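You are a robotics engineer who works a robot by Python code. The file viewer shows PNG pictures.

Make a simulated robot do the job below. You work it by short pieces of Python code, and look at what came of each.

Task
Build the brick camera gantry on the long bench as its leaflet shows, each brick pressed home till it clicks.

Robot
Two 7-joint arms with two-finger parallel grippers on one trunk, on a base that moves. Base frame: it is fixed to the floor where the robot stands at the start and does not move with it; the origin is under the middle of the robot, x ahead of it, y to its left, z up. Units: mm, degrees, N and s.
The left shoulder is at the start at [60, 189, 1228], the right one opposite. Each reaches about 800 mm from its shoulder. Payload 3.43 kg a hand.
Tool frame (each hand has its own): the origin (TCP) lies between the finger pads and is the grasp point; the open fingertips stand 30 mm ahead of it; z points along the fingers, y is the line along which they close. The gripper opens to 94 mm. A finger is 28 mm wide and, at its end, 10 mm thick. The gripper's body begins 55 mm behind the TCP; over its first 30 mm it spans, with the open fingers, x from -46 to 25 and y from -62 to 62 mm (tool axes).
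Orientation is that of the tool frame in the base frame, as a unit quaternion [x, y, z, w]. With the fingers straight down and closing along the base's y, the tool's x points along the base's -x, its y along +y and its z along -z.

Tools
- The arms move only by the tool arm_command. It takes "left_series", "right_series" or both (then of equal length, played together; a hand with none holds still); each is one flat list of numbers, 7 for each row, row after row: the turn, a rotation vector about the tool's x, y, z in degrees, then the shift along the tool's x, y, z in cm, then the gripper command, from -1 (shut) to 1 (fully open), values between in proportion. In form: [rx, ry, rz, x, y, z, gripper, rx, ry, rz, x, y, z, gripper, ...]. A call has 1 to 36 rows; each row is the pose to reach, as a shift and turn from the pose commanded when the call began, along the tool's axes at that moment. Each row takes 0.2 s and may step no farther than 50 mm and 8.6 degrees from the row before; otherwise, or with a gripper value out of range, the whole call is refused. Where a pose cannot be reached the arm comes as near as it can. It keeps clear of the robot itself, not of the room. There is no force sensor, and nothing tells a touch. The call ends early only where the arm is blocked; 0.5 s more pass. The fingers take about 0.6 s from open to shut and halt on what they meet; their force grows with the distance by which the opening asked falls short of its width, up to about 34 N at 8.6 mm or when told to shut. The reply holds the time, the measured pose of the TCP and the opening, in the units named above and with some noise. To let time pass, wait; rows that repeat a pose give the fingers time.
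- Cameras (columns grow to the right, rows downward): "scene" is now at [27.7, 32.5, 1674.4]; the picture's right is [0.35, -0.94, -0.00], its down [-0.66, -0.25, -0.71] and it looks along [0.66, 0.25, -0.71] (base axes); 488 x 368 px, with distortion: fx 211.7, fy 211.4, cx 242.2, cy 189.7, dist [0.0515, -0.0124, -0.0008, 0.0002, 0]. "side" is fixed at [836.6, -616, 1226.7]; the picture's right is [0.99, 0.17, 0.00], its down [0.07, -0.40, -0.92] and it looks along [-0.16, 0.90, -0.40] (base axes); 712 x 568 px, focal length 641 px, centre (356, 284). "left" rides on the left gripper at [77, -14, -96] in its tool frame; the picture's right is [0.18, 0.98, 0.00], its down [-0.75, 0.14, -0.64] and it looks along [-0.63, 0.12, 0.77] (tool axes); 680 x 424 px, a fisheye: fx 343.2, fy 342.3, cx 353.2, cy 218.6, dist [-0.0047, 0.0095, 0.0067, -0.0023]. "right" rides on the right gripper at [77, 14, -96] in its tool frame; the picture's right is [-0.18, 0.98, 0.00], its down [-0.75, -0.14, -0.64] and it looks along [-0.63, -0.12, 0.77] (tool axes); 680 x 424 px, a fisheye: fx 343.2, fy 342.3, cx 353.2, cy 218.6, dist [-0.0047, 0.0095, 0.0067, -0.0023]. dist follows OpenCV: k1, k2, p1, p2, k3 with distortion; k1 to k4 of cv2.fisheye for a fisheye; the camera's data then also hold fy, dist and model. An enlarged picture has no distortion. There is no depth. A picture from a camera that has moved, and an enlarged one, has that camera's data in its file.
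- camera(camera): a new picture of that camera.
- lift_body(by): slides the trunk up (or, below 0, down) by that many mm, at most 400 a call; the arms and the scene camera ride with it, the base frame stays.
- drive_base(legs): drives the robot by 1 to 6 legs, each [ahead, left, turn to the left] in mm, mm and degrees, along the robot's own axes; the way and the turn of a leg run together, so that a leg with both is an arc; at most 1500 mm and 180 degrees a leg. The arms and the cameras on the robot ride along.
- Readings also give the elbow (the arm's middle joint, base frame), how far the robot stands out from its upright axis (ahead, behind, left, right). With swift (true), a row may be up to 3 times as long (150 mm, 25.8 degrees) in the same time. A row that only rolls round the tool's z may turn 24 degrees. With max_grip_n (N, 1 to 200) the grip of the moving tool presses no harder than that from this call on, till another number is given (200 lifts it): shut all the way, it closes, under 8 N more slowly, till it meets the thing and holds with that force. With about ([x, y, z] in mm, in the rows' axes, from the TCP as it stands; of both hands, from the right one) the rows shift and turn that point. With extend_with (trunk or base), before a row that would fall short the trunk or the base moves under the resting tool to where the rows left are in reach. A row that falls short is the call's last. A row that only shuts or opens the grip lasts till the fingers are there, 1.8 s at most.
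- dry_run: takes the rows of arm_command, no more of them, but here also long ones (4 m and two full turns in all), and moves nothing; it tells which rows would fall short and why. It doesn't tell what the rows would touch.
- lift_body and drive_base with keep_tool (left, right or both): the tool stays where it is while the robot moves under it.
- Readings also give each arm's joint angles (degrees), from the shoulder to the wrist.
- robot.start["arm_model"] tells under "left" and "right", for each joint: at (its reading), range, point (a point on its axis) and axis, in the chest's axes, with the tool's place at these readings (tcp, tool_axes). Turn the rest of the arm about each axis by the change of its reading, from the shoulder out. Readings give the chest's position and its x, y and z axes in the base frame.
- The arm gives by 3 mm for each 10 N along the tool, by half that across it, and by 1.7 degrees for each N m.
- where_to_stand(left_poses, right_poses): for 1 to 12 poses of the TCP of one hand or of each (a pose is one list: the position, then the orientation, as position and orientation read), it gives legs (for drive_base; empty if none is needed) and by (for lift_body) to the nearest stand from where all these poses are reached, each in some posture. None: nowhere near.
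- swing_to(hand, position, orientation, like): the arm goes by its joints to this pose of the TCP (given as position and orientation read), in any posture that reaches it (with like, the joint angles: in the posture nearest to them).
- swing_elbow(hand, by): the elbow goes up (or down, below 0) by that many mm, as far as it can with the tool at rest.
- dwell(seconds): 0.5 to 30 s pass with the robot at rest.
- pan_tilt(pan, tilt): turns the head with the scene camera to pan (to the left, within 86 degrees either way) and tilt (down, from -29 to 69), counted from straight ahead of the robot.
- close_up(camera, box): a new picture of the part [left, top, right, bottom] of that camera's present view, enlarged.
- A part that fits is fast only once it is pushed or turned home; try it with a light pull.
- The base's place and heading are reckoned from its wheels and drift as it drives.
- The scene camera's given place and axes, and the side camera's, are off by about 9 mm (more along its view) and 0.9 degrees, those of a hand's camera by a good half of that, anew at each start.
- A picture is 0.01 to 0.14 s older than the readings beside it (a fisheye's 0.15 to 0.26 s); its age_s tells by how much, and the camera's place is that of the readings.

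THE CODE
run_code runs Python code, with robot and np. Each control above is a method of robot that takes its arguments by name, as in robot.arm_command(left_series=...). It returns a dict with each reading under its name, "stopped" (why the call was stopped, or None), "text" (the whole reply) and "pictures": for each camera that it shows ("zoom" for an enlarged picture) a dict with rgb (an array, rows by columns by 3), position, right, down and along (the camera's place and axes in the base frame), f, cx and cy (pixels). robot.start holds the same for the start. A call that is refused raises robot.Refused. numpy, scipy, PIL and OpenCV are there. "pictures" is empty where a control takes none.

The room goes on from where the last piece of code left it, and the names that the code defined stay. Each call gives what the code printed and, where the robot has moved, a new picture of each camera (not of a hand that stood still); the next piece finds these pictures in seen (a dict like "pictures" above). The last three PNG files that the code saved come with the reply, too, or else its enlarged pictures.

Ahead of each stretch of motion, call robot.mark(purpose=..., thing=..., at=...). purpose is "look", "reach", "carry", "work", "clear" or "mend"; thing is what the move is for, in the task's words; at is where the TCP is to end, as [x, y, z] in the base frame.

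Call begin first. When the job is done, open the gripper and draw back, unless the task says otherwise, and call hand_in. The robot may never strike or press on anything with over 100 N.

Request:
begin()

```text
The code runs in /workdir/runs/start0.
time: 0.0
left_position: [526.2, 263.6, 974.0]
left_orientation: [0.0, 1.0, -0.001, 0.0]
left_width: 94.0
left_joint angles: [9.2, 53.4, 5.0, 84.8, 0.0, 36.8, -9.2]
left_elbow: [336.4, 232.6, 1378.8]
right_position: [323.0, -134.5, 997.3]
right_orientation: [-0.001, 1.0, 0.0, -0.001]
right_width: 94.2
right_joint angles: [-11.5, 17.4, 29.2, 123.8, -0.1, 9.6, 11.6]
right_elbow: [241.9, -151.1, 1462.2]
trunk travel left (down, up): [-800.0, 190.0]
robot x, y, heading: [-0.8, 0.5, -0.0]
stands out: [574.0, 230.0, 326.0, 266.0]
chest position: [1.7, 0.0, 1227.6]
chest axes: [[1.0, 0.0, -0.0019], [0.0, 1.0, -0.0004], [0.0019, 0.0004, 1.0]]
head pan, tilt: [20.6, 45.0]
at 0 s; pictures: scene, right, left, side
```

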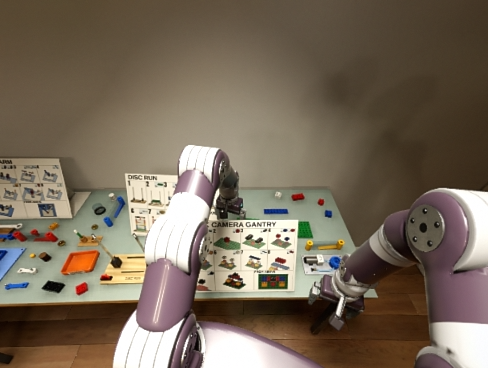

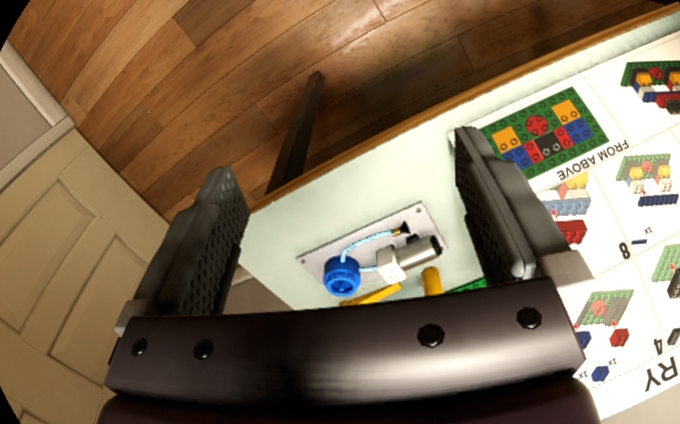

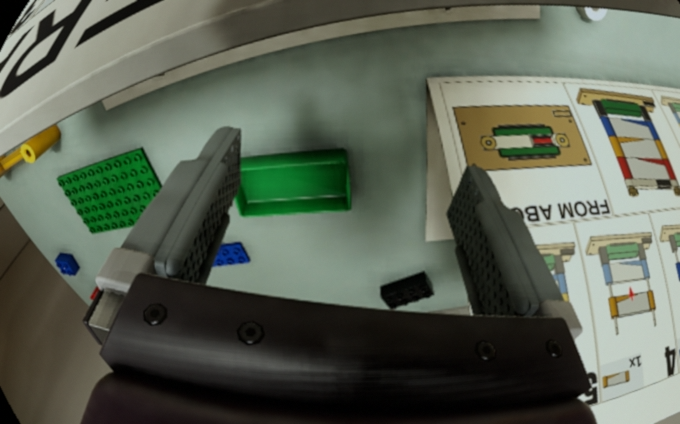

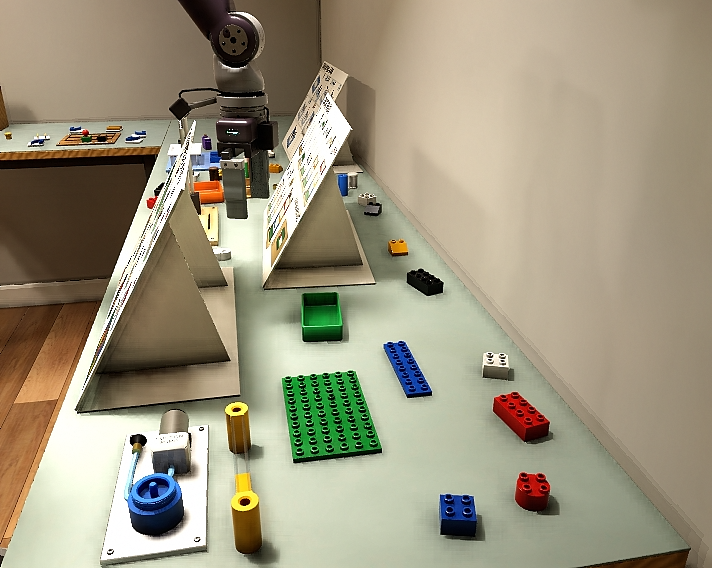

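```python
print(robot.start.keys())
print(robot.start['arm_model'])
for k,v in robot.start['pictures'].items():
    print(k, {a:b for a,b in v.items() if a!='rgb'})
r=robot.close_up(camera='scene', box=[190,210,310,300])
print(r['text'])
print({a:b for a,b in r['pictures']['zoom'].items() if a!='rgb'}, r['pictures']['zoom']['rgb'].shape)
```

```text
dict_keys(['stopped', 'text', 'time', 'left_position', 'left_orientation', 'left_width', 'left_joint angles', 'left_elbow', 'right_position', 'right_orientation', 'right_width', 'right_joint angles', 'right_elbow', 'trunk travel left (down, up)', 'robot x, y, heading', 'stands out', 'chest position', 'chest axes', 'head pan, tilt', 'pictures', 'arm_model'])
{'left': {'at': [9.18, 53.39, 5.0, 84.78, 0.01, 36.78, -9.19], 'range': [[-129.0, 129.0], [-18.0, 155.0], [-26.0, 95.0], [2.0, 147.0], [-164.0, 164.0], [-115.0, 55.0], [-172.0, 172.0]], 'point': [[57.9, 188.4, -99.4], [57.7, 188.3, 0.6], [183.3, 208.6, 95.5], [334.6, 233.0, 149.5], [413.3, 245.8, 101.2], [522.5, 263.4, -45.8], [522.7, 263.5, -115.8]], 'axis': [[-0.0019, -0.0004, 1.0], [-0.1595, 0.9872, 0.0001], [-0.1595, 0.9872, 0.0001], [-0.1595, 0.9872, 0.0001], [-0.5933, -0.096, 0.7992], [-0.1596, 0.9872, 0.0], [-0.0028, -0.0005, 1.0]], 'slides': [False, False, False, False, False, False, False], 'tcp': [523.0, 263.5, -250.8], 'tool_axes': [[-1.0, 0.0001, -0.0028], [0.0001, 1.0, 0.0005], [0.0028, 0.0005, -1.0]]}, 'right': {'at': [-11.51, 17.38, 29.16, 123.8, -0.05, 9.6, 11.56], 'range': [[-129.0, 129.0], [-18.0, 155.0], [-26.0, 95.0], [2.0, 147.0], [-164.0, 164.0], [-115.0, 55.0], [-172.0, 172.0]], 'point': [[57.9, -189.3, -99.6], [57.7, -189.3, 0.4], [103.9, -179.9, 152.0], [240.0, -152.2, 236.3], [287.9, -142.5, 156.9], [318.4, -136.2, -24.4], [318.6, -136.2, -94.4]],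 'axis': [[0.0019, 0.0004, -1.0], [-0.1996, 0.9799, 0.0], [-0.1996, 0.9799, 0.0], [-0.1996, 0.9799, 0.0], [0.1661, 0.0339, -0.9855], [-0.2005, 0.9797, -0.0001], [0.0027, 0.0004, -1.0]], 'slides': [False, False, False, False, False, False, False], 'tcp': [319.0, -136.1, -229.4], 'tool_axes': [[-1.0, -0.0001, -0.0027], [-0.0001, 1.0, 0.0004], [0.0027, 0.0004, -1.0]]}}
scene {'position': array([  27.7,   32.5, 1674.4]), 'right': array([ 3.52e-01, -9.36e-01, -3.00e-04]), 'down': array([-0.6633, -0.2492, -0.7057]), 'along': array([ 0.6604,  0.2485, -0.7085]), 'f': 211.7, 'cx': 242.2, 'cy': 189.7, 'fy': 211.4, 'dist': array([ 0.0515, -0.0124, -0.0008,  0.0002,  0.    ]), 'model': 'radial', 'age_s': 0.041}
right {'position': array([ 246.6, -121.4, 1094.2]), 'right': array([ 1.845e-01,  9.828e-01, -7.000e-04]), 'down': array([ 0.7531, -0.1409,  0.6427]), 'along': array([ 0.6315, -0.1191, -0.7662]), 'f': 343.2, 'cx': 353.2, 'cy': 218.6, 'fy': 342.3, 'dist': array([-0.0047,  0.0095,  0.0067, -0.0023]), 'model': 'fisheye', 'age_s': 0.211}
left {'position': array([ 451.2,  250.9, 1070.6]), 'right': array([-0.1836,  0.983 ,  0.0021]), 'down': array([0.7543, 0.1395, 0.6415]), 'along': array([ 0.6303,  0.1194, -0.7672]), 'f': 343.2, 'cx': 353.2, 'cy': 218.6, 'fy': 342.3, 'dist': array([-0.0047,  0.0095,  0.0067, -0.0023]), 'model': 'fisheye', 'age_s': 0.209}
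side {'position': array([ 836.6, -616. , 1226.7]), 'right': array([0.9854, 0.17  , 0.    ]), 'down': array([ 0.0685, -0.397 , -0.9152]), 'along': array([-0.1556,  0.9019, -0.4029]), 'f': 640.6, 'cx': 356.0, 'cy': 284.0, 'age_s': 0.025}
4.09 times; it has an f, cx and cy of its own
{'position': array([  27.7,   32.5, 1674.4]), 'right': array([ 3.52e-01, -9.36e-01, -3.00e-04]), 'down': array([-0.6633, -0.2492, -0.7057]), 'along': array([ 0.6604,  0.2485, -0.7085]), 'f': 864.8, 'cx': 212.5, 'cy': -78.2, 'age_s': 0.041} (372, 488, 3)
at 0 s; pictures: 002_zoom.png
```

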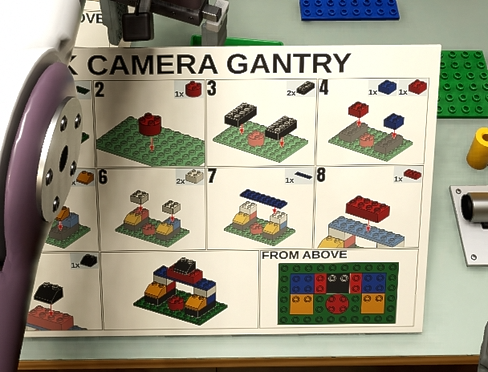

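```python
from PIL import Image
import cv2
def zoom(cam, box, name=None, scale=2):
    r=robot.close_up(camera=cam, box=box)
    p=r['pictures']['zoom']
    if name:
        im=Image.fromarray(p['rgb'])
        im=im.resize((int(im.width*scale),int(im.height*scale)),Image.LANCZOS)
        im.save(name)
    return p
zoom('scene',[195,224,250,264],'a.png')
zoom('scene',[240,224,300,264],'b.png')
zoom('scene',[215,254,300,296],'c.png')
```

```text
at 0 s; pictures: a.png, b.png, c.png
```

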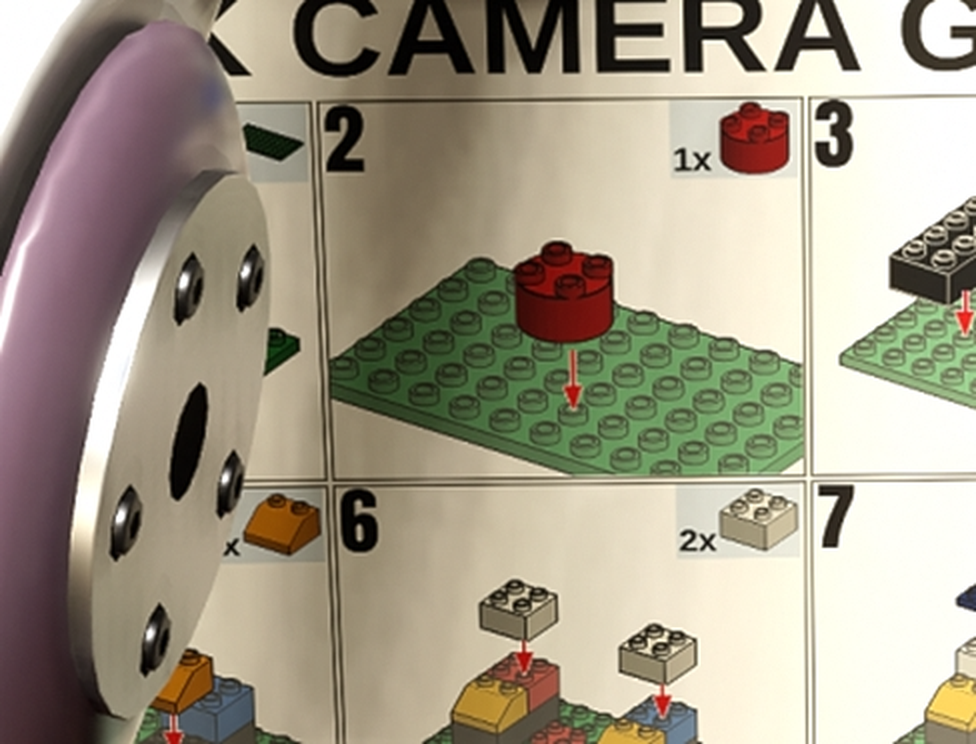

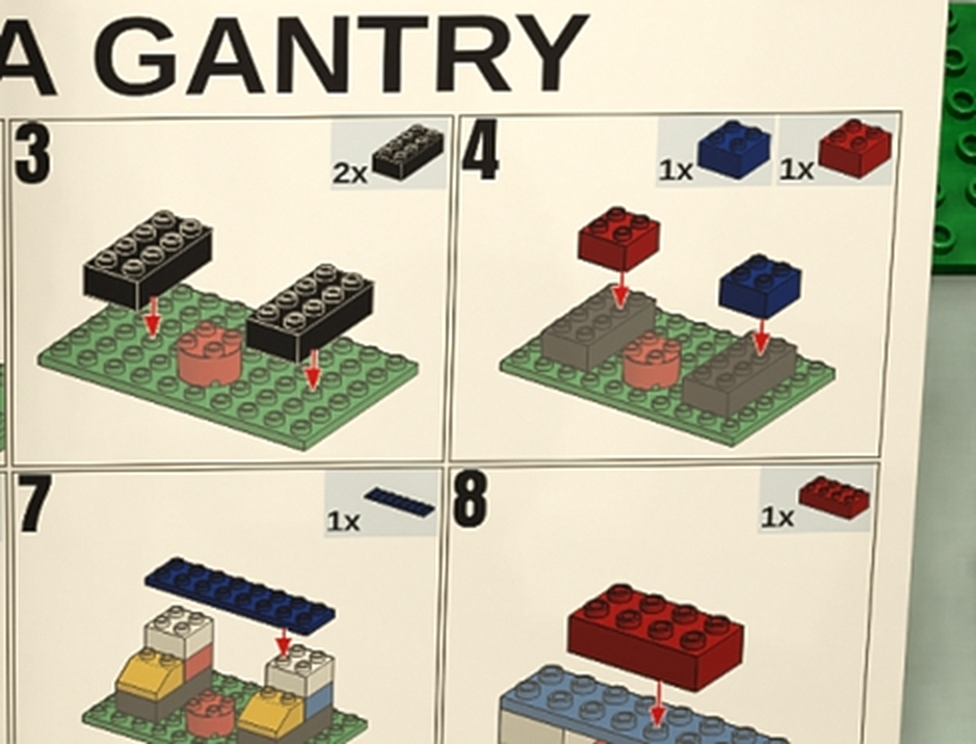

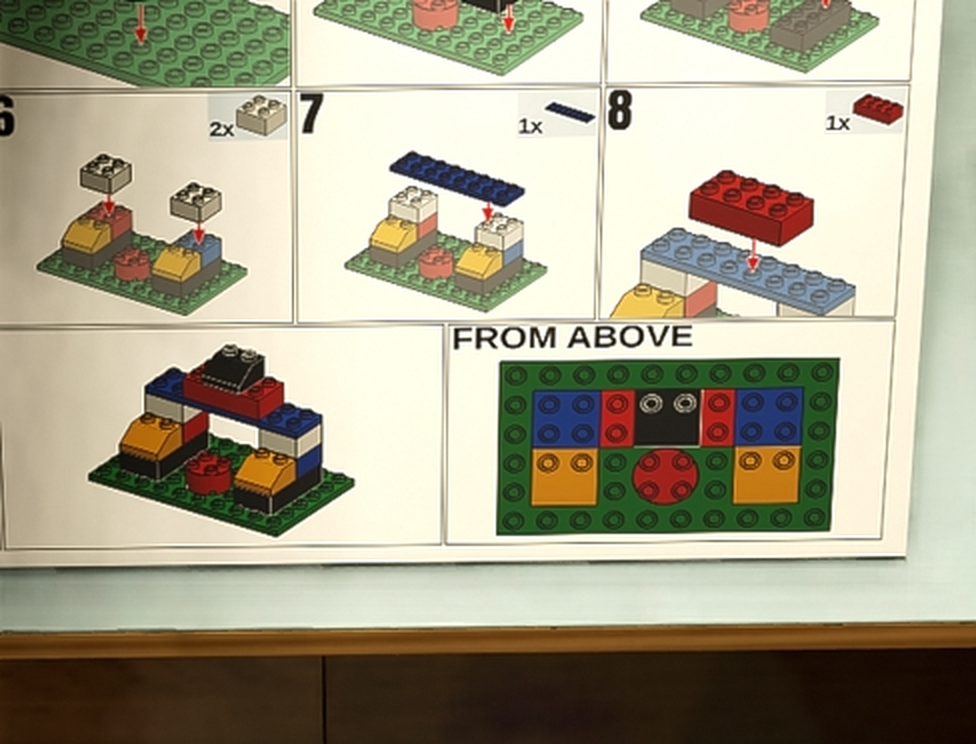

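```python
zoom('side',[260,300,580,555],'a.png',1.5)
zoom('side',[280,150,480,310],'b.png',1.5)
zoom('scene',[230,175,370,280],'c.png',2)
```

```text
at 0 s; pictures: a.png, b.png, c.png
```

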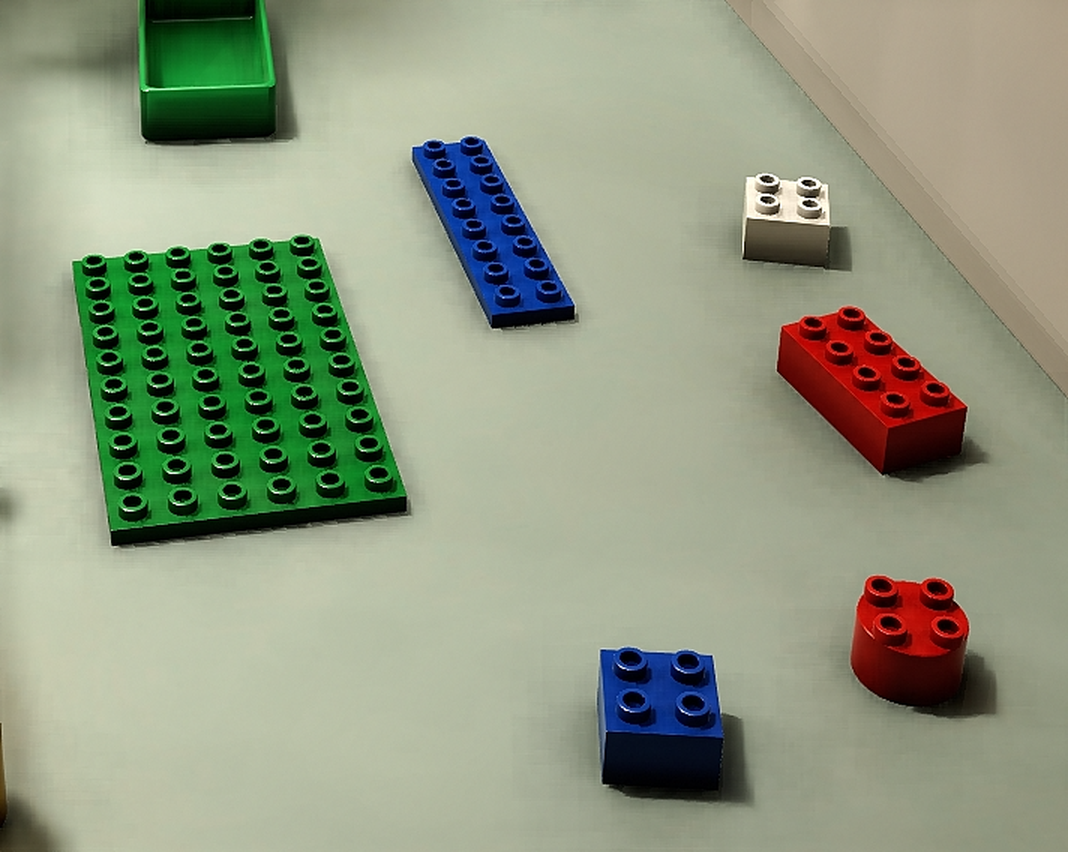

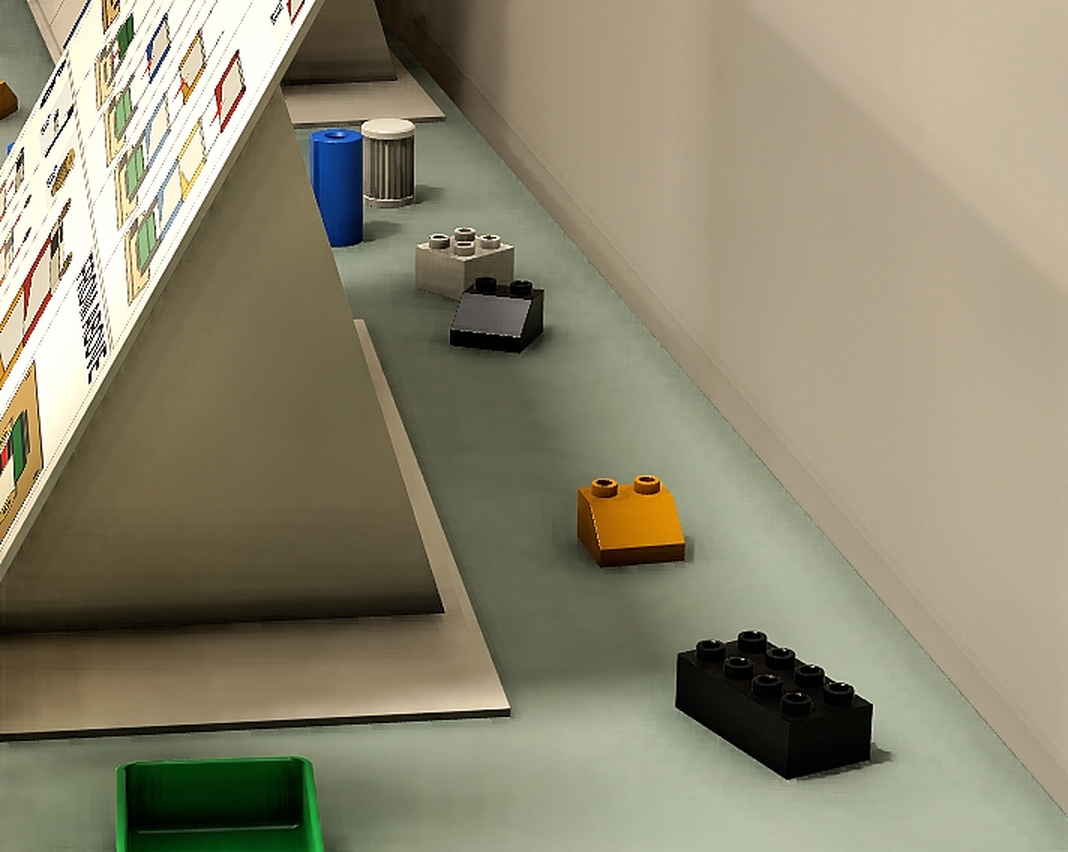

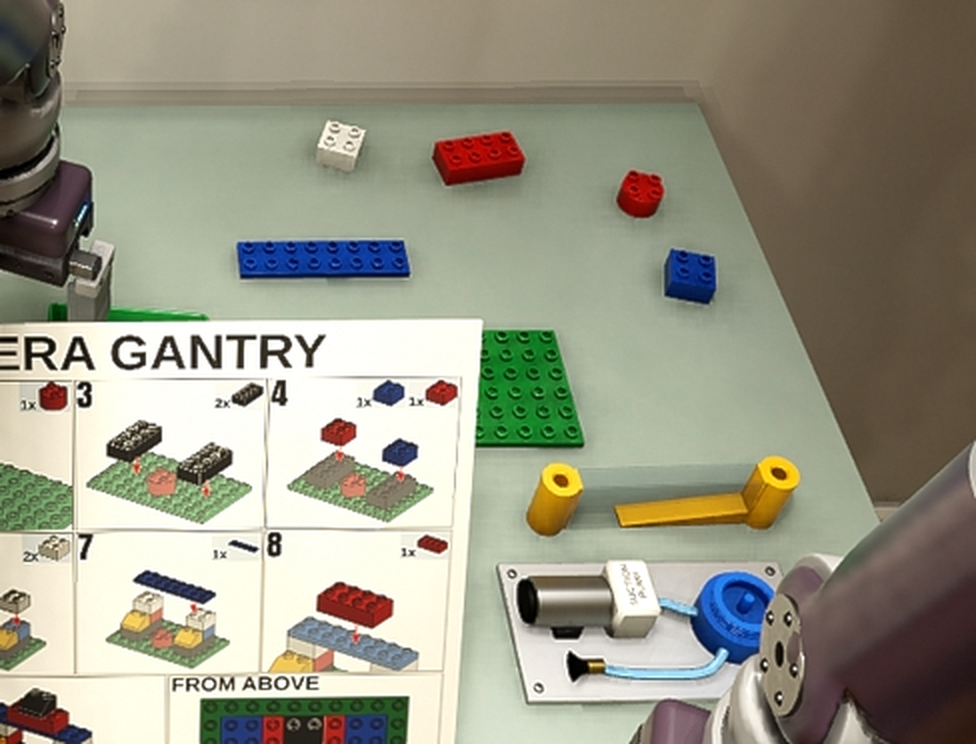

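```python
zoom('scene',[0,150,140,310],'a.png',2)
zoom('scene',[70,170,200,310],'b.png',2)
zoom('side',[130,110,290,290],'c.png',1.5)
```

```text
at 0 s; pictures: a.png, b.png, c.png
```

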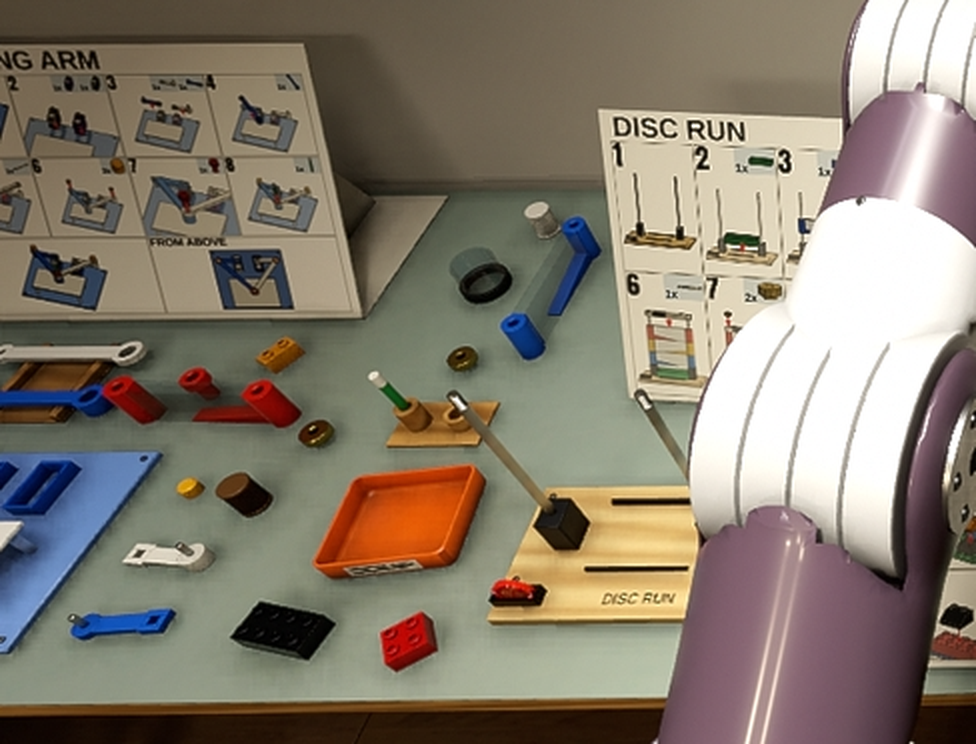

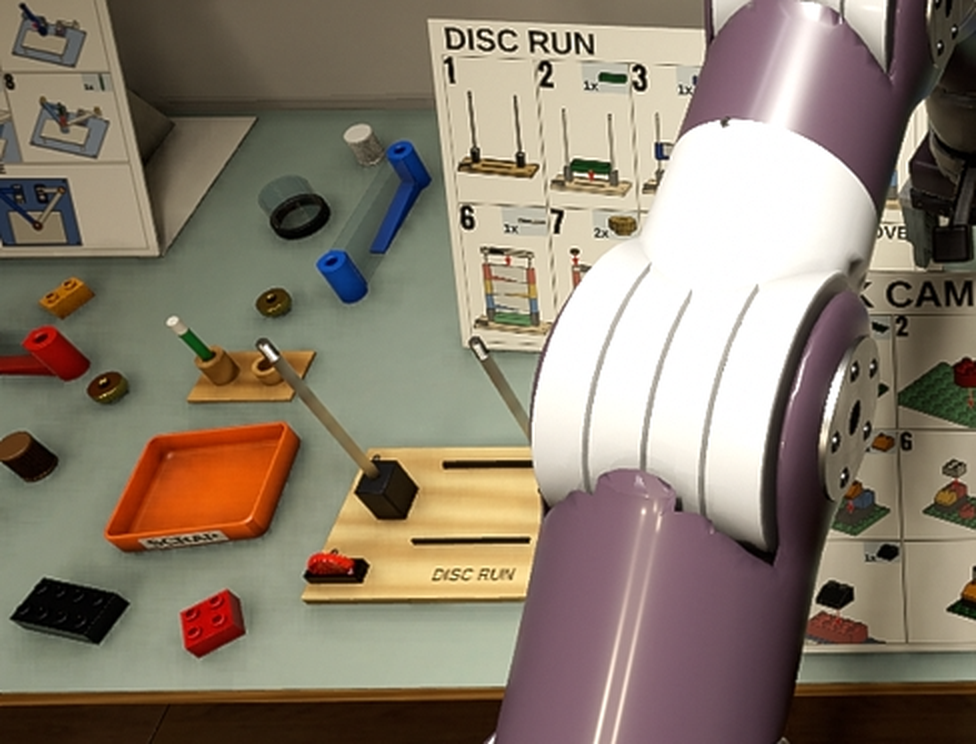

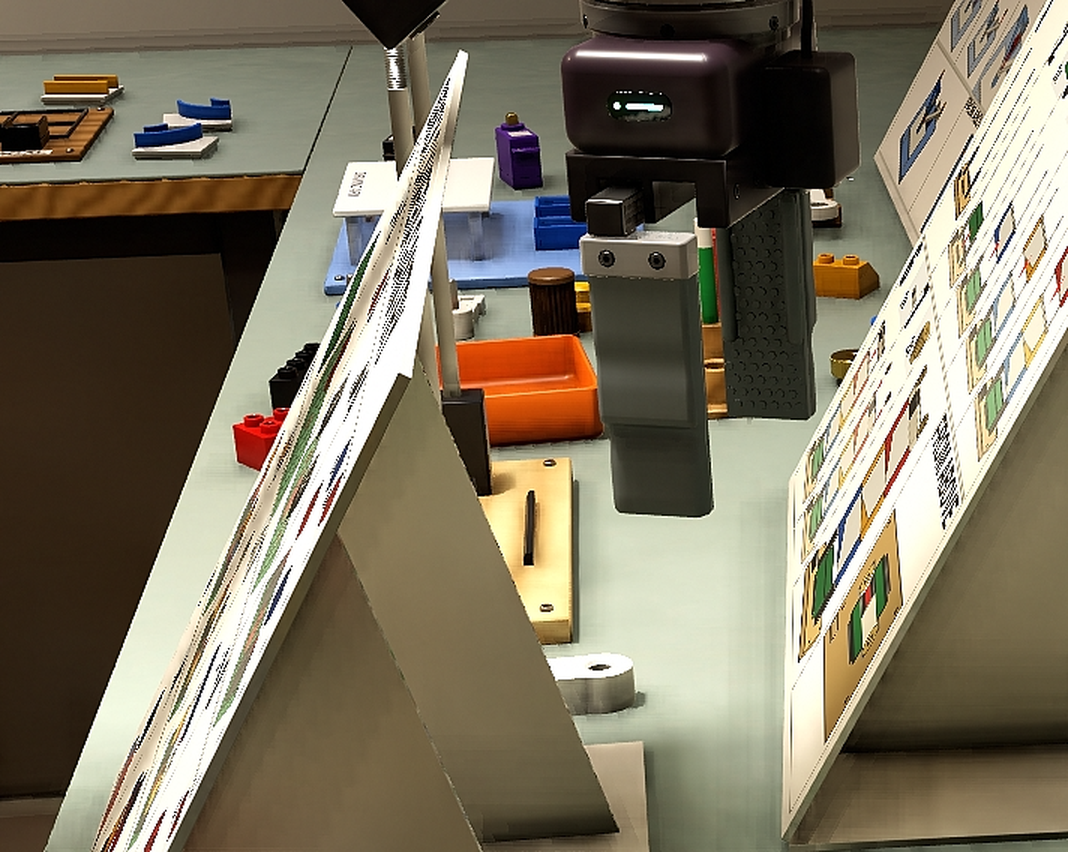

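```python
from scipy.spatial.transform import Rotation as Rot
from scipy.optimize import least_squares
np.set_printoptions(precision=2, suppress=True, linewidth=160)
def camR(p):
    R=np.array([p['right'],p['down'],p['along']]).T
    u,s,vt=np.linalg.svd(R); return u@vt
def Kof(p): return np.array([[p['f'],0,p['cx']],[0,p.get('fy',p['f']),p['cy']],[0,0,1.]])
def ray(p,uv):
    uv=np.array(uv,float).reshape(-1,1,2)
    m=p.get('model')
    if m=='fisheye': n=cv2.fisheye.undistortPoints(uv,Kof(p),np.array(p['dist'],float))
    elif m=='radial': n=cv2.undistortPoints(uv,Kof(p),np.array(p['dist'],float))
    else: n=cv2.undistortPoints(uv,Kof(p),None)
    n=n.reshape(-1,2); d=np.c_[n,np.ones(len(n))]@camR(p).T
    d/=np.linalg.norm(d,axis=1)[:,None]
    return d if len(d)>1 else d[0]
def proj(p,X):
    X=np.array(X,float).reshape(-1,3)
    c=(X-p['position'])@camR(p)
    m=p.get('model')
    if m=='fisheye':
        r=np.hypot(c[:,0],c[:,1]); th=np.arctan2(r,c[:,2]); k=p['dist']
        td=th*(1+k[0]*th**2+k[1]*th**4+k[2]*th**6+k[3]*th**8)
        n=c[:,:2]*(td/np.maximum(r,1e-9))[:,None]
    else:
        n=c[:,:2]/c[:,2:]
        if m=='radial':
            k=p['dist']; r2=(n**2).sum(1); x,y=n[:,0],n[:,1]
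            f=1+k[0]*r2+k[1]*r2**2+k[4]*r2**3
            n=np.c_[x*f+2*k[2]*x*y+k[3]*(r2+2*x*x), y*f+k[2]*(r2+2*y*y)+2*k[3]*x*y]
    return np.c_[n[:,0]*p['f']+p['cx'], n[:,1]*p.get('fy',p['f'])+p['cy']]
def onz(p,uv,z):
    d=ray(p,uv); t=(z-p['position'][2])/d[...,2]
    return p['position']+d*np.array(t)[...,None]
def tri(*obs):
    A=np.zeros((3,3));b=np.zeros(3)
    for p,uv in obs:
        d=ray(p,uv);M=np.eye(3)-np.outer(d,d);A+=M;b+=M@p['position']
    X=np.linalg.solve(A,b)
    return X,[round(float(np.linalg.norm(np.cross(ray(p,uv),X-p['position']))),1) for p,uv in obs]
sA=zoom('side',[260,300,580,555]); sB=zoom('side',[280,150,480,310]); cA=zoom('scene',[230,175,370,280]); cB=zoom('scene',[0,150,140,310])
def s(u,v,k): return ((u+.5)/k-.5,(v+.5)/k-.5)
pairs={'plate far-right':((407,497),(553,330)),'plate near-right':((112,532),(583,444)),'blue plate right-far':((575,305),(404,239)),'blue plate left-near':((412,148),(238,276)),
'blue2x2':((661,684),(691,264)),'round':((913,608),(642,184)),'white':((788,195),(343,135)),'red24':((873,358),(479,148))}
for k,(a,b) in pairs.items(): print(k,tri((sA,s(*a,1.5)),(cA,s(*b,2))))
```

```text
plate far-right (array([767.01, -54.42, 780.91]), [1.6, 1.6])
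plate near-right (array([676.59, -87.68, 780.84]), [1.7, 1.7])
blue plate right-far (array([813.85,  66.2 , 781.77]), [1.9, 1.9])
blue plate left-near (array([736.95, 177.08, 779.48]), [3.1, 3.1])
blue2x2 (array([ 851.22, -141.38,  795.94]), [0.4, 0.4])
round (array([922.62, -98.17, 795.65]), [1.4, 1.4])
white (array([892.23, 135.29, 796.67]), [2.2, 2.2])
red24 (array([918.38,  29.31, 795.1 ]), [2.4, 2.4])
at 0 s; pictures: 013_zoom.png, 014_zoom.png, 015_zoom.png
```

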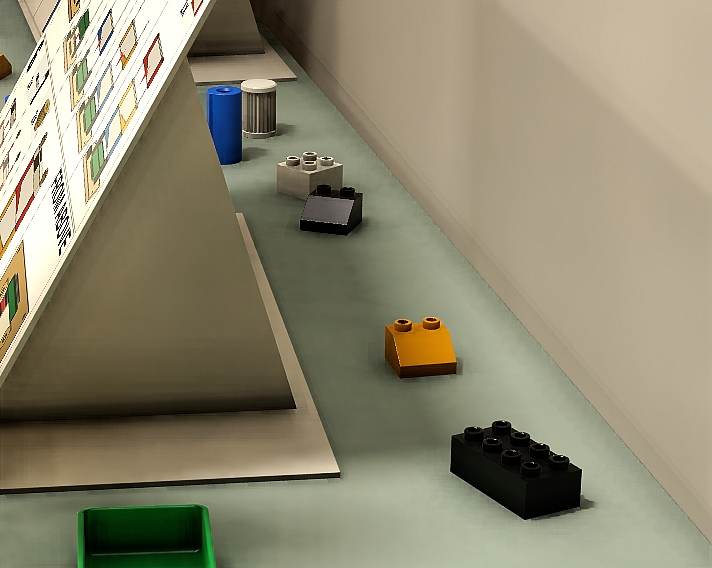

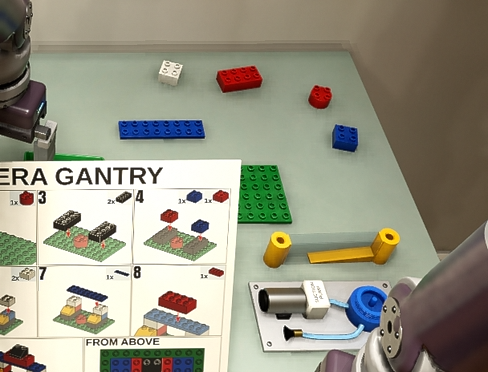

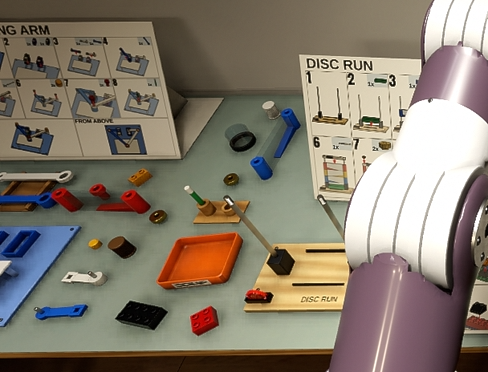

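```python
S0=robot.start['pictures']
ZT=775
th=np.radians(20.6); U=np.array([np.cos(th),np.sin(th),0]); V=np.array([-np.sin(th),np.cos(th),0])
def uv(X): X=np.array(X); return np.array([X@U,X@V,X[...,2]]).T
def show(k,X): print(f'{k:24s}',X.round(0),' uv',uv(X).round(0))
for k,px,z in [('black24 a',(774,680),ZT+21),('orange a',(628,495),ZT+19),('blackslope',(500,292),ZT+19),('white b',(465,243),ZT+21),('disc base corner near',(510,712),ZT+2),('disc base corner far',(363,320),ZT+2)]:
    show(k,onz(sB,s(*px,1.5),z))
for k,px,z in [('black24 b',(283,623),ZT+21),('red22',(405,637),ZT+21),('orange b',(278,350),ZT+19),('front edge',(10,705),ZT),('front edge',(640,703),ZT),('back edge',(500,190),ZT),('disc leaflet bl',(630,397),ZT),('arm leaflet br',(360,318),ZT),('discrun base fl',(488,620),ZT+5),('tray fl',(320,575),ZT)]:
    show(k,onz(cB,s(*px,2),z))
for k,px,z in [('bench back right',(700,103),ZT),('bench right',(875,505),ZT),('back',(100,103),ZT)]:
    show(k,onz(cA,s(*px,2),z))
for k,px,z in [('leaflet base near-right',(240,395),ZT),('leaflet bottom right',(77,410),ZT),('green tray',(302,341),ZT),('green tray',(343,340),ZT),('yellow post',(247,546),ZT),('yellow post',(239,448),ZT),('disc base',(263,288),ZT),('plate',(293,461),ZT),('plate',(382,452),ZT),('plate',(356,371),ZT+5),('plate',(282,377),ZT+5)]:
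    show(k,onz(S0['side'],px,z))
X,e=tri((cA,s(482,319,2)),(S0['side'],(191,166)));show('leaflet top right',X);print(e)
X,e=tri((cB,s(598,110,2)),(S0['side'],(328,92)));show('disc leaflet top left',X);print(e)
for k,(a,b) in pairs.items(): show(k,tri((sA,s(*a,1.5)),(cA,s(*b,2)))[0])
show('left tcp',np.array([526,263,974.]));show('right tcp',np.array([323,-134,997.]))
```

```text
black24 a                [782. 395. 796.]  uv [871.  94. 796.]
orange a                 [716. 564. 794.]  uv [868. 276. 794.]
blackslope               [632. 811. 794.]  uv [877. 537. 794.]
white b                  [606. 878. 796.]  uv [876. 609. 796.]
disc base corner near    [696. 398. 777.]  uv [792. 128. 777.]
disc base corner far     [570. 815. 777.]  uv [820. 562. 777.]
black24 b                [ 87. 851. 796.]  uv [381. 766. 796.]
red22                    [115. 743. 796.]  uv [369. 655. 796.]
orange b                 [ 292. 1122.  794.]  uv [668. 947. 794.]
front edge               [ -40. 1022.  775.]  uv [322. 971. 775.]
front edge               [146. 531. 775.]  uv [323. 445. 775.]
back edge                [ 573. 1110.  775.]  uv [927. 837. 775.]
disc leaflet bl          [384. 745. 775.]  uv [622. 562. 775.]
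arm leaflet br           [ 361. 1100.  775.]  uv [725. 902. 775.]
discrun base fl          [153. 700. 780.]  uv [390. 601. 780.]
tray fl                  [132. 879. 775.]  uv [432. 776. 775.]
bench back right         [1054. -138.  775.]  uv [ 938. -500.  775.]
bench right              [ 700. -279.  775.]  uv [ 557. -507.  775.]
back                     [875. 339. 775.]  uv [938.  10. 775.]
leaflet base near-right  [577.  29. 775.]  uv [ 551. -176.  775.]
leaflet bottom right     [394. -35. 775.]  uv [ 356. -171.  775.]
green tray               [620. 179. 775.]  uv [643. -51. 775.]
green tray               [678. 192. 775.]  uv [702. -59. 775.]
yellow post              [ 665. -203.  775.]  uv [ 551. -424.  775.]
yellow post              [611. -71. 775.]  uv [ 547. -281.  775.]
disc base                [507. 351. 775.]  uv [598. 150. 775.]
plate                    [676. -82. 775.]  uv [ 604. -314.  775.]
plate                    [768. -51. 775.]  uv [ 701. -318.  775.]
plate                    [713. 103. 780.]  uv [ 703. -155.  780.]
plate                    [620.  72. 780.]  uv [ 606. -151.  780.]
leaflet top right        [ 542.   12. 1061.]  uv [ 511. -179. 1061.]
[11.6, 11.6]
disc leaflet top left    [ 530.  786. 1045.]  uv [ 773.  550. 1045.]
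[4.2, 4.2]
plate far-right          [767. -54. 781.]  uv [ 699. -321.  781.]
plate near-right         [677. -88. 781.]  uv [ 602. -320.  781.]
blue plate right-far     [814.  66. 782.]  uv [ 785. -224.  782.]
blue plate left-near     [737. 177. 779.]  uv [752. -94. 779.]
blue2x2                  [ 851. -141.  796.]  uv [ 747. -432.  796.]
round                    [923. -98. 796.]  uv [ 829. -417.  796.]
white                    [892. 135. 797.]  uv [ 883. -187.  797.]
red24                    [918.  29. 795.]  uv [ 870. -296.  795.]
left tcp                 [526. 263. 974.]  uv [585.  61. 974.]
right tcp                [ 323. -134.  997.]  uv [ 255. -239.  997.]
at 0 s; pictures: none, as the robot has not moved
```

```python
robot.mark(purpose='look', thing='floor along the long bench', at=[526,264,974])
r=robot.pan_tilt(pan=70,tilt=62)
print(r['text'])
p=robot.camera(camera='scene')['pictures']['scene']
Image.fromarray(p['rgb']).resize((976,736),Image.LANCZOS).save('a.png')
```

```text
time: 1.6
left_position: [526.3, 263.7, 973.9]
left_orientation: [0.0, 1.0, -0.001, 0.0]
left_width: 94.0
left_joint angles: [9.2, 53.5, 5.0, 84.7, 0.0, 36.9, -9.2]
left_elbow: [336.4, 232.6, 1378.8]
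right_position: [323.1, -134.4, 997.6]
right_orientation: [-0.001, 1.0, 0.0, -0.001]
right_width: 94.2
right_joint angles: [-11.5, 17.4, 29.1, 123.8, -0.1, 9.8, 11.6]
right_elbow: [241.9, -151.1, 1462.2]
trunk travel left (down, up): [-800.0, 190.0]
robot x, y, heading: [-0.8, 0.5, -0.0]
stands out: [575.0, 230.0, 326.0, 266.0]
chest position: [1.7, 0.0, 1227.6]
chest axes: [[1.0, 0.0, -0.0019], [0.0, 1.0, -0.0004], [0.0019, 0.0004, 1.0]]
head pan, tilt: [70.0, 61.9]
at 2 s; pictures: scene, side, a.png
```

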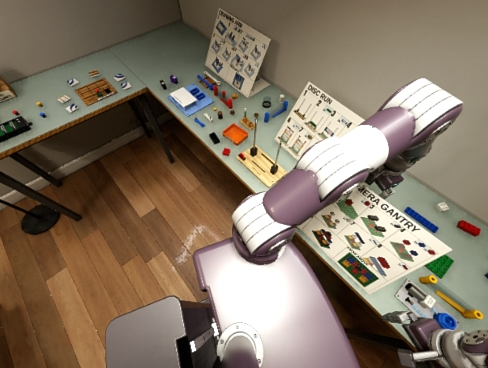

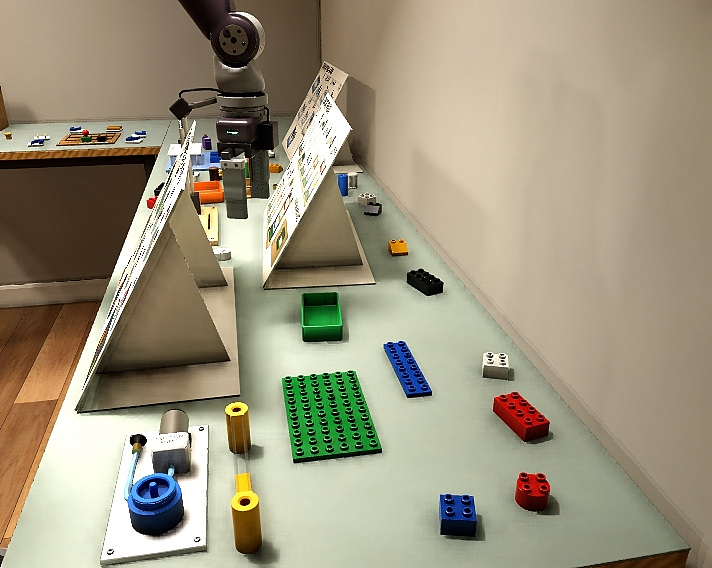

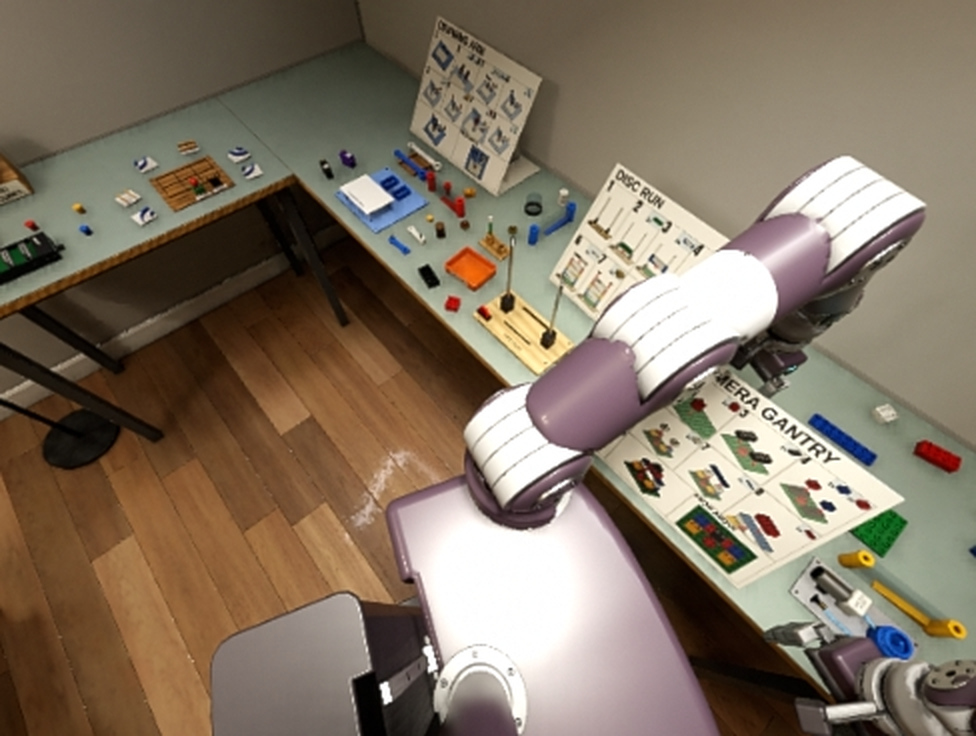

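```python
c1=p
for k,px,z in [('platform',(388,503),1090),('platform',(465,476),1090),('platform',(590,490),1090),('platform',(660,600),1090),('platform',(715,730),1090),('platform',(412,578),1090),('neck',(482,692),1090),
 ('leg foot',(345,324),0),('leg foot2',(160,438),0),('leg foot3',(300,275),0),('inner corner',(293,176),ZT),('leg right',(693,660),0),('base?',(400,603),300)]:
    show(k,onz(c1,s(*px,2),z))
for k,o in {'gantry top right':[(c1,s(905,499,2)),(cA,s(482,319,2))],'disc top left':[(c1,s(618,163,2)),(cB,s(598,110,2)),(S0['side'],(328,92))]}.items():
    X,e=tri(*o);show(k,X);print(e)
z1=zoom('side',[60,90,380,420],'a.png',1.5)
z2=zoom('scene',[150,60,330,200],'b.png',2)
z3=zoom('scene',[100,240,330,368],'c.png',2)
```

```text
platform                 [-111.  221. 1090.]  uv [ -26.  246. 1090.]
platform                 [  -6.  220. 1090.]  uv [  71.  208. 1090.]
platform                 [ 142.  146. 1090.]  uv [ 184.   87. 1090.]
platform                 [ 160.    6. 1090.]  uv [ 152.  -50. 1090.]
platform                 [ 150. -112. 1090.]  uv [ 101. -157. 1090.]
platform                 [-105.  126. 1090.]  uv [ -54.  155. 1090.]
neck                     [ -63.   -4. 1090.]  uv [ -60.   18. 1090.]
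leg foot                 [-253. 1400.   -0.]  uv [ 256. 1400.   -0.]
leg foot2                [-1055.  1091.     0.]  uv [-603. 1392.    0.]
leg foot3                [-403. 1772.    0.]  uv [ 246. 1800.    0.]
inner corner             [-186. 1374.  775.]  uv [ 310. 1351.  775.]
leg right                [ 542. -291.    0.]  uv [ 405. -463.    0.]
base?                    [-254.  160.  300.]  uv [-181.  239.  300.]
gantry top right         [ 487.    9. 1111.]  uv [ 459. -163. 1111.]
[0.7, 0.7]
disc top left            [ 531.  779. 1046.]  uv [ 771.  543. 1046.]
[5.4, 6.1, 5.2]
at 2 s; pictures: a.png, b.png, c.png
```

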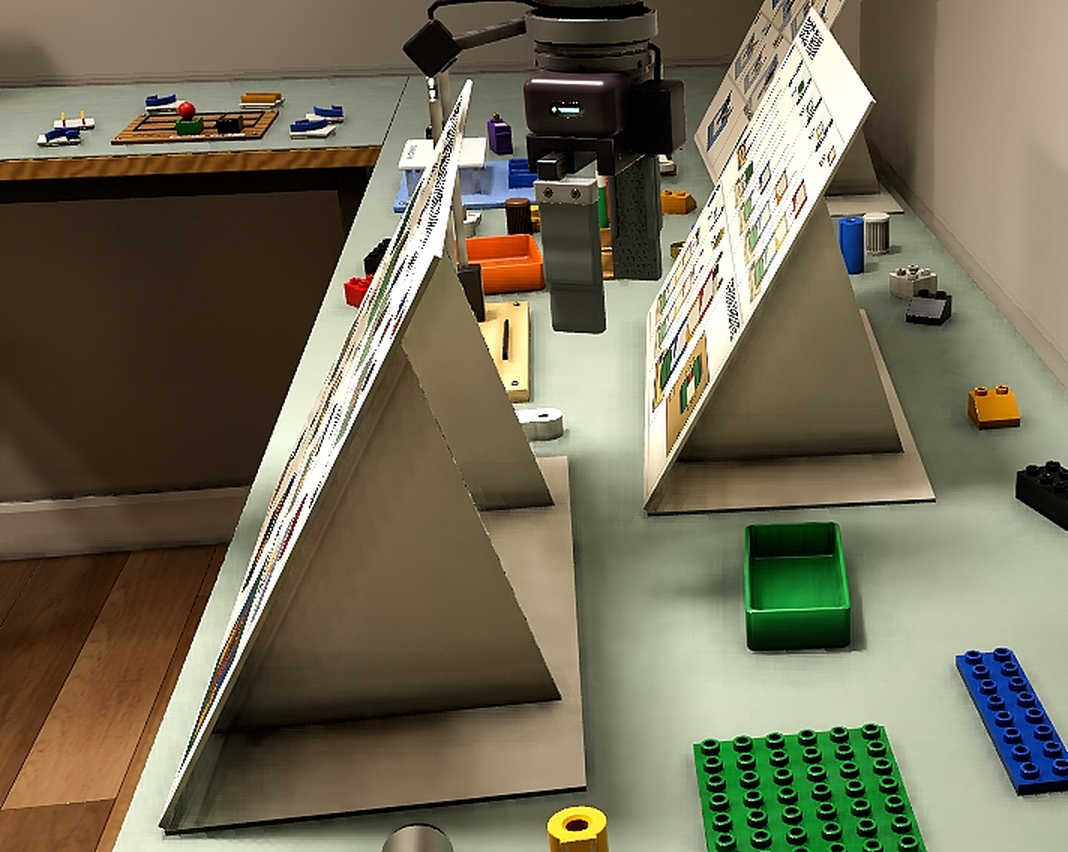

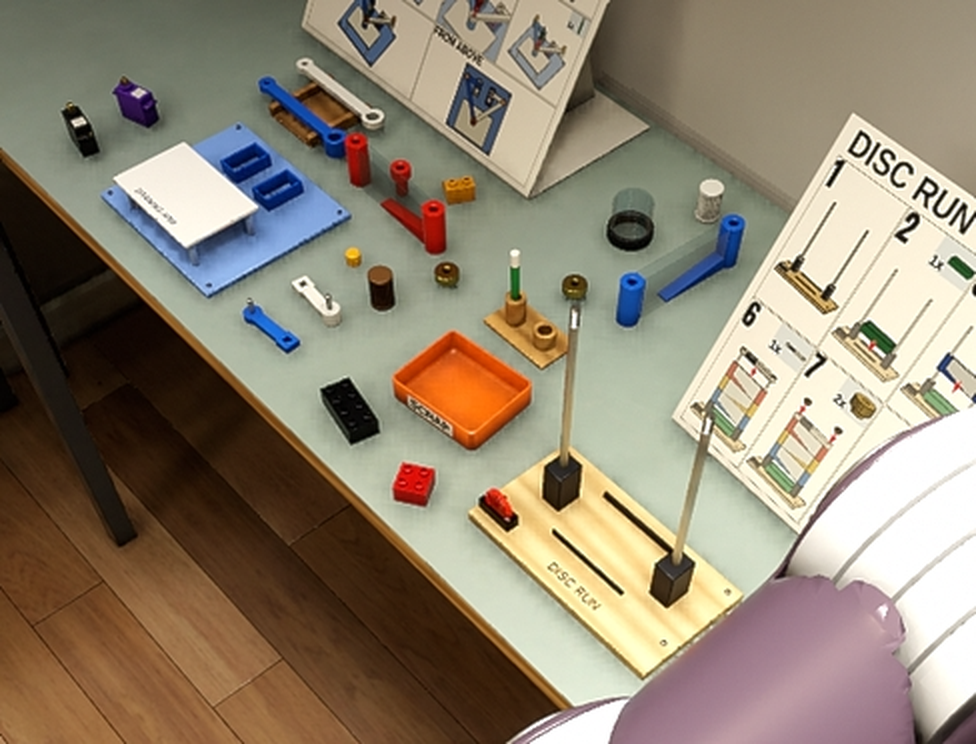

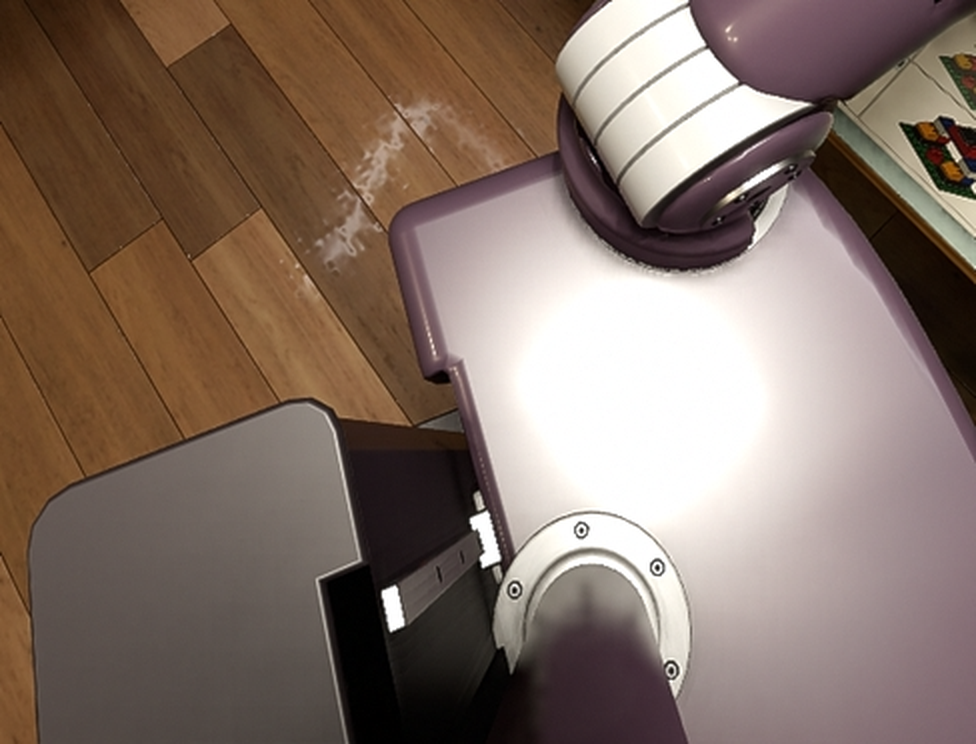

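```python
for k,o in {'gantry top right':[(c1,s(905,499,2)),(cA,s(482,319,2)),(z1,s(437,252,1.5))],
 'disc top left':[(z2,s(853,113,2)),(cB,s(598,110,2)),(z1,s(811,8,1.5))],
 'rod left top':[(z2,s(577,305,2)),(cB,s(455,396,2)),(z1,s(432,80,1.5))],
 'rod right top':[(z2,s(709,418,2)),(cB,s(642,395,2))],
 'orange b':[(z2,s(459,183,2)),(cB,s(278,348,2)),(z1,s(675,195,1.5))],
 }.items():
    X,e=tri(*o);show(k,X);print(e)
show('gantry top left',onz(z1,s(470,80,1.5),1070))
def onplane(p,px,n,d):
    r=ray(p,px); return p['position']+r*(d-p['position']@n)/(r@n)
for vv in (130,150): show('disc top right',onplane(z1,s(872,100,1.5),V,vv))
for vv in (230,250,270): show('gantry top left',onplane(z1,s(470,80,1.5),V,vv))
show('gantry base far',onz(z1,s(568,457,1.5),ZT))
show('leg right foot',onz(S0['right'],(317,73),0))
show('disc base',onz(z2,s(470,517,2),ZT));show('disc base',onz(z2,s(645,675,2),ZT));show('disc base',onz(z2,s(572,448,2),ZT+8))
show('arm leaflet br',onz(z2,s(528,196,2),ZT));show('arm leaflet back',onz(z2,s(650,126,2),ZT));
show('blue post',onz(z2,s(628,320,2),ZT));show('blue post',onz(z2,s(727,258,2),ZT));show('white cyl',onz(z2,s(708,215,2),ZT));show('red post',onz(z2,s(435,247,2),ZT));show('red post',onz(z2,s(359,181,2),ZT));show('red pin',onz(z2,s(402,192,2),ZT));show('pen',onz(z2,s(515,318,2),ZT+5))
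z4=zoom('right',[220,40,400,220],'a.png',1.5)
```

```text
gantry top right         [ 543.    4. 1048.]  uv [ 510. -188. 1048.]
[4.1, 4.0, 0.4]
disc top left            [ 530.  779. 1045.]  uv [ 771.  543. 1045.]
[5.1, 5.6, 3.4]
rod left top             [ 245.  682. 1006.]  uv [ 469.  552. 1006.]
[9.6, 6.2, 12.6]
rod right top            [ 269.  499. 1074.]  uv [ 427.  372. 1074.]
[1.9, 1.9]
orange b                 [ 298. 1116.  797.]  uv [671. 940. 797.]
[7.5, 5.6, 7.1]
gantry top left          [ 449.  270. 1070.]  uv [ 515.   95. 1070.]
disc top right           [ 656.  385. 1045.]  uv [ 749.  130. 1045.]
disc top right           [ 652.  405. 1041.]  uv [ 753.  150. 1041.]
gantry top left          [ 394.  394. 1048.]  uv [ 508.  230. 1048.]
gantry top left          [ 386.  412. 1045.]  uv [ 507.  250. 1045.]
gantry top left          [ 378.  431. 1042.]  uv [ 506.  270. 1042.]
gantry base far          [423. 434. 775.]  uv [549. 257. 775.]
leg right foot           [ 524. -293.    0.]  uv [ 387. -458.    0.]
disc base                [162. 687. 775.]  uv [393. 587. 775.]
disc base                [249. 475. 775.]  uv [400. 357. 775.]
disc base                [280. 725. 783.]  uv [517. 581. 783.]
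arm leaflet br           [ 370. 1085.  775.]  uv [728. 885. 775.]
arm leaflet back         [ 547. 1148.  775.]  uv [916. 882. 775.]
blue post                [401. 870. 775.]  uv [681. 674. 775.]
blue post                [538. 918. 775.]  uv [826. 670. 775.]
white cyl                [547. 987. 775.]  uv [859. 731. 775.]
red post                 [ 246. 1043.  775.]  uv [597. 890. 775.]
red post                 [ 199. 1174.  775.]  uv [ 599. 1029.  775.]
red pin                  [ 239. 1140.  775.]  uv [625. 983. 775.]
pen                      [289. 909. 780.]  uv [590. 749. 780.]
at 2 s; pictures: a.png
```

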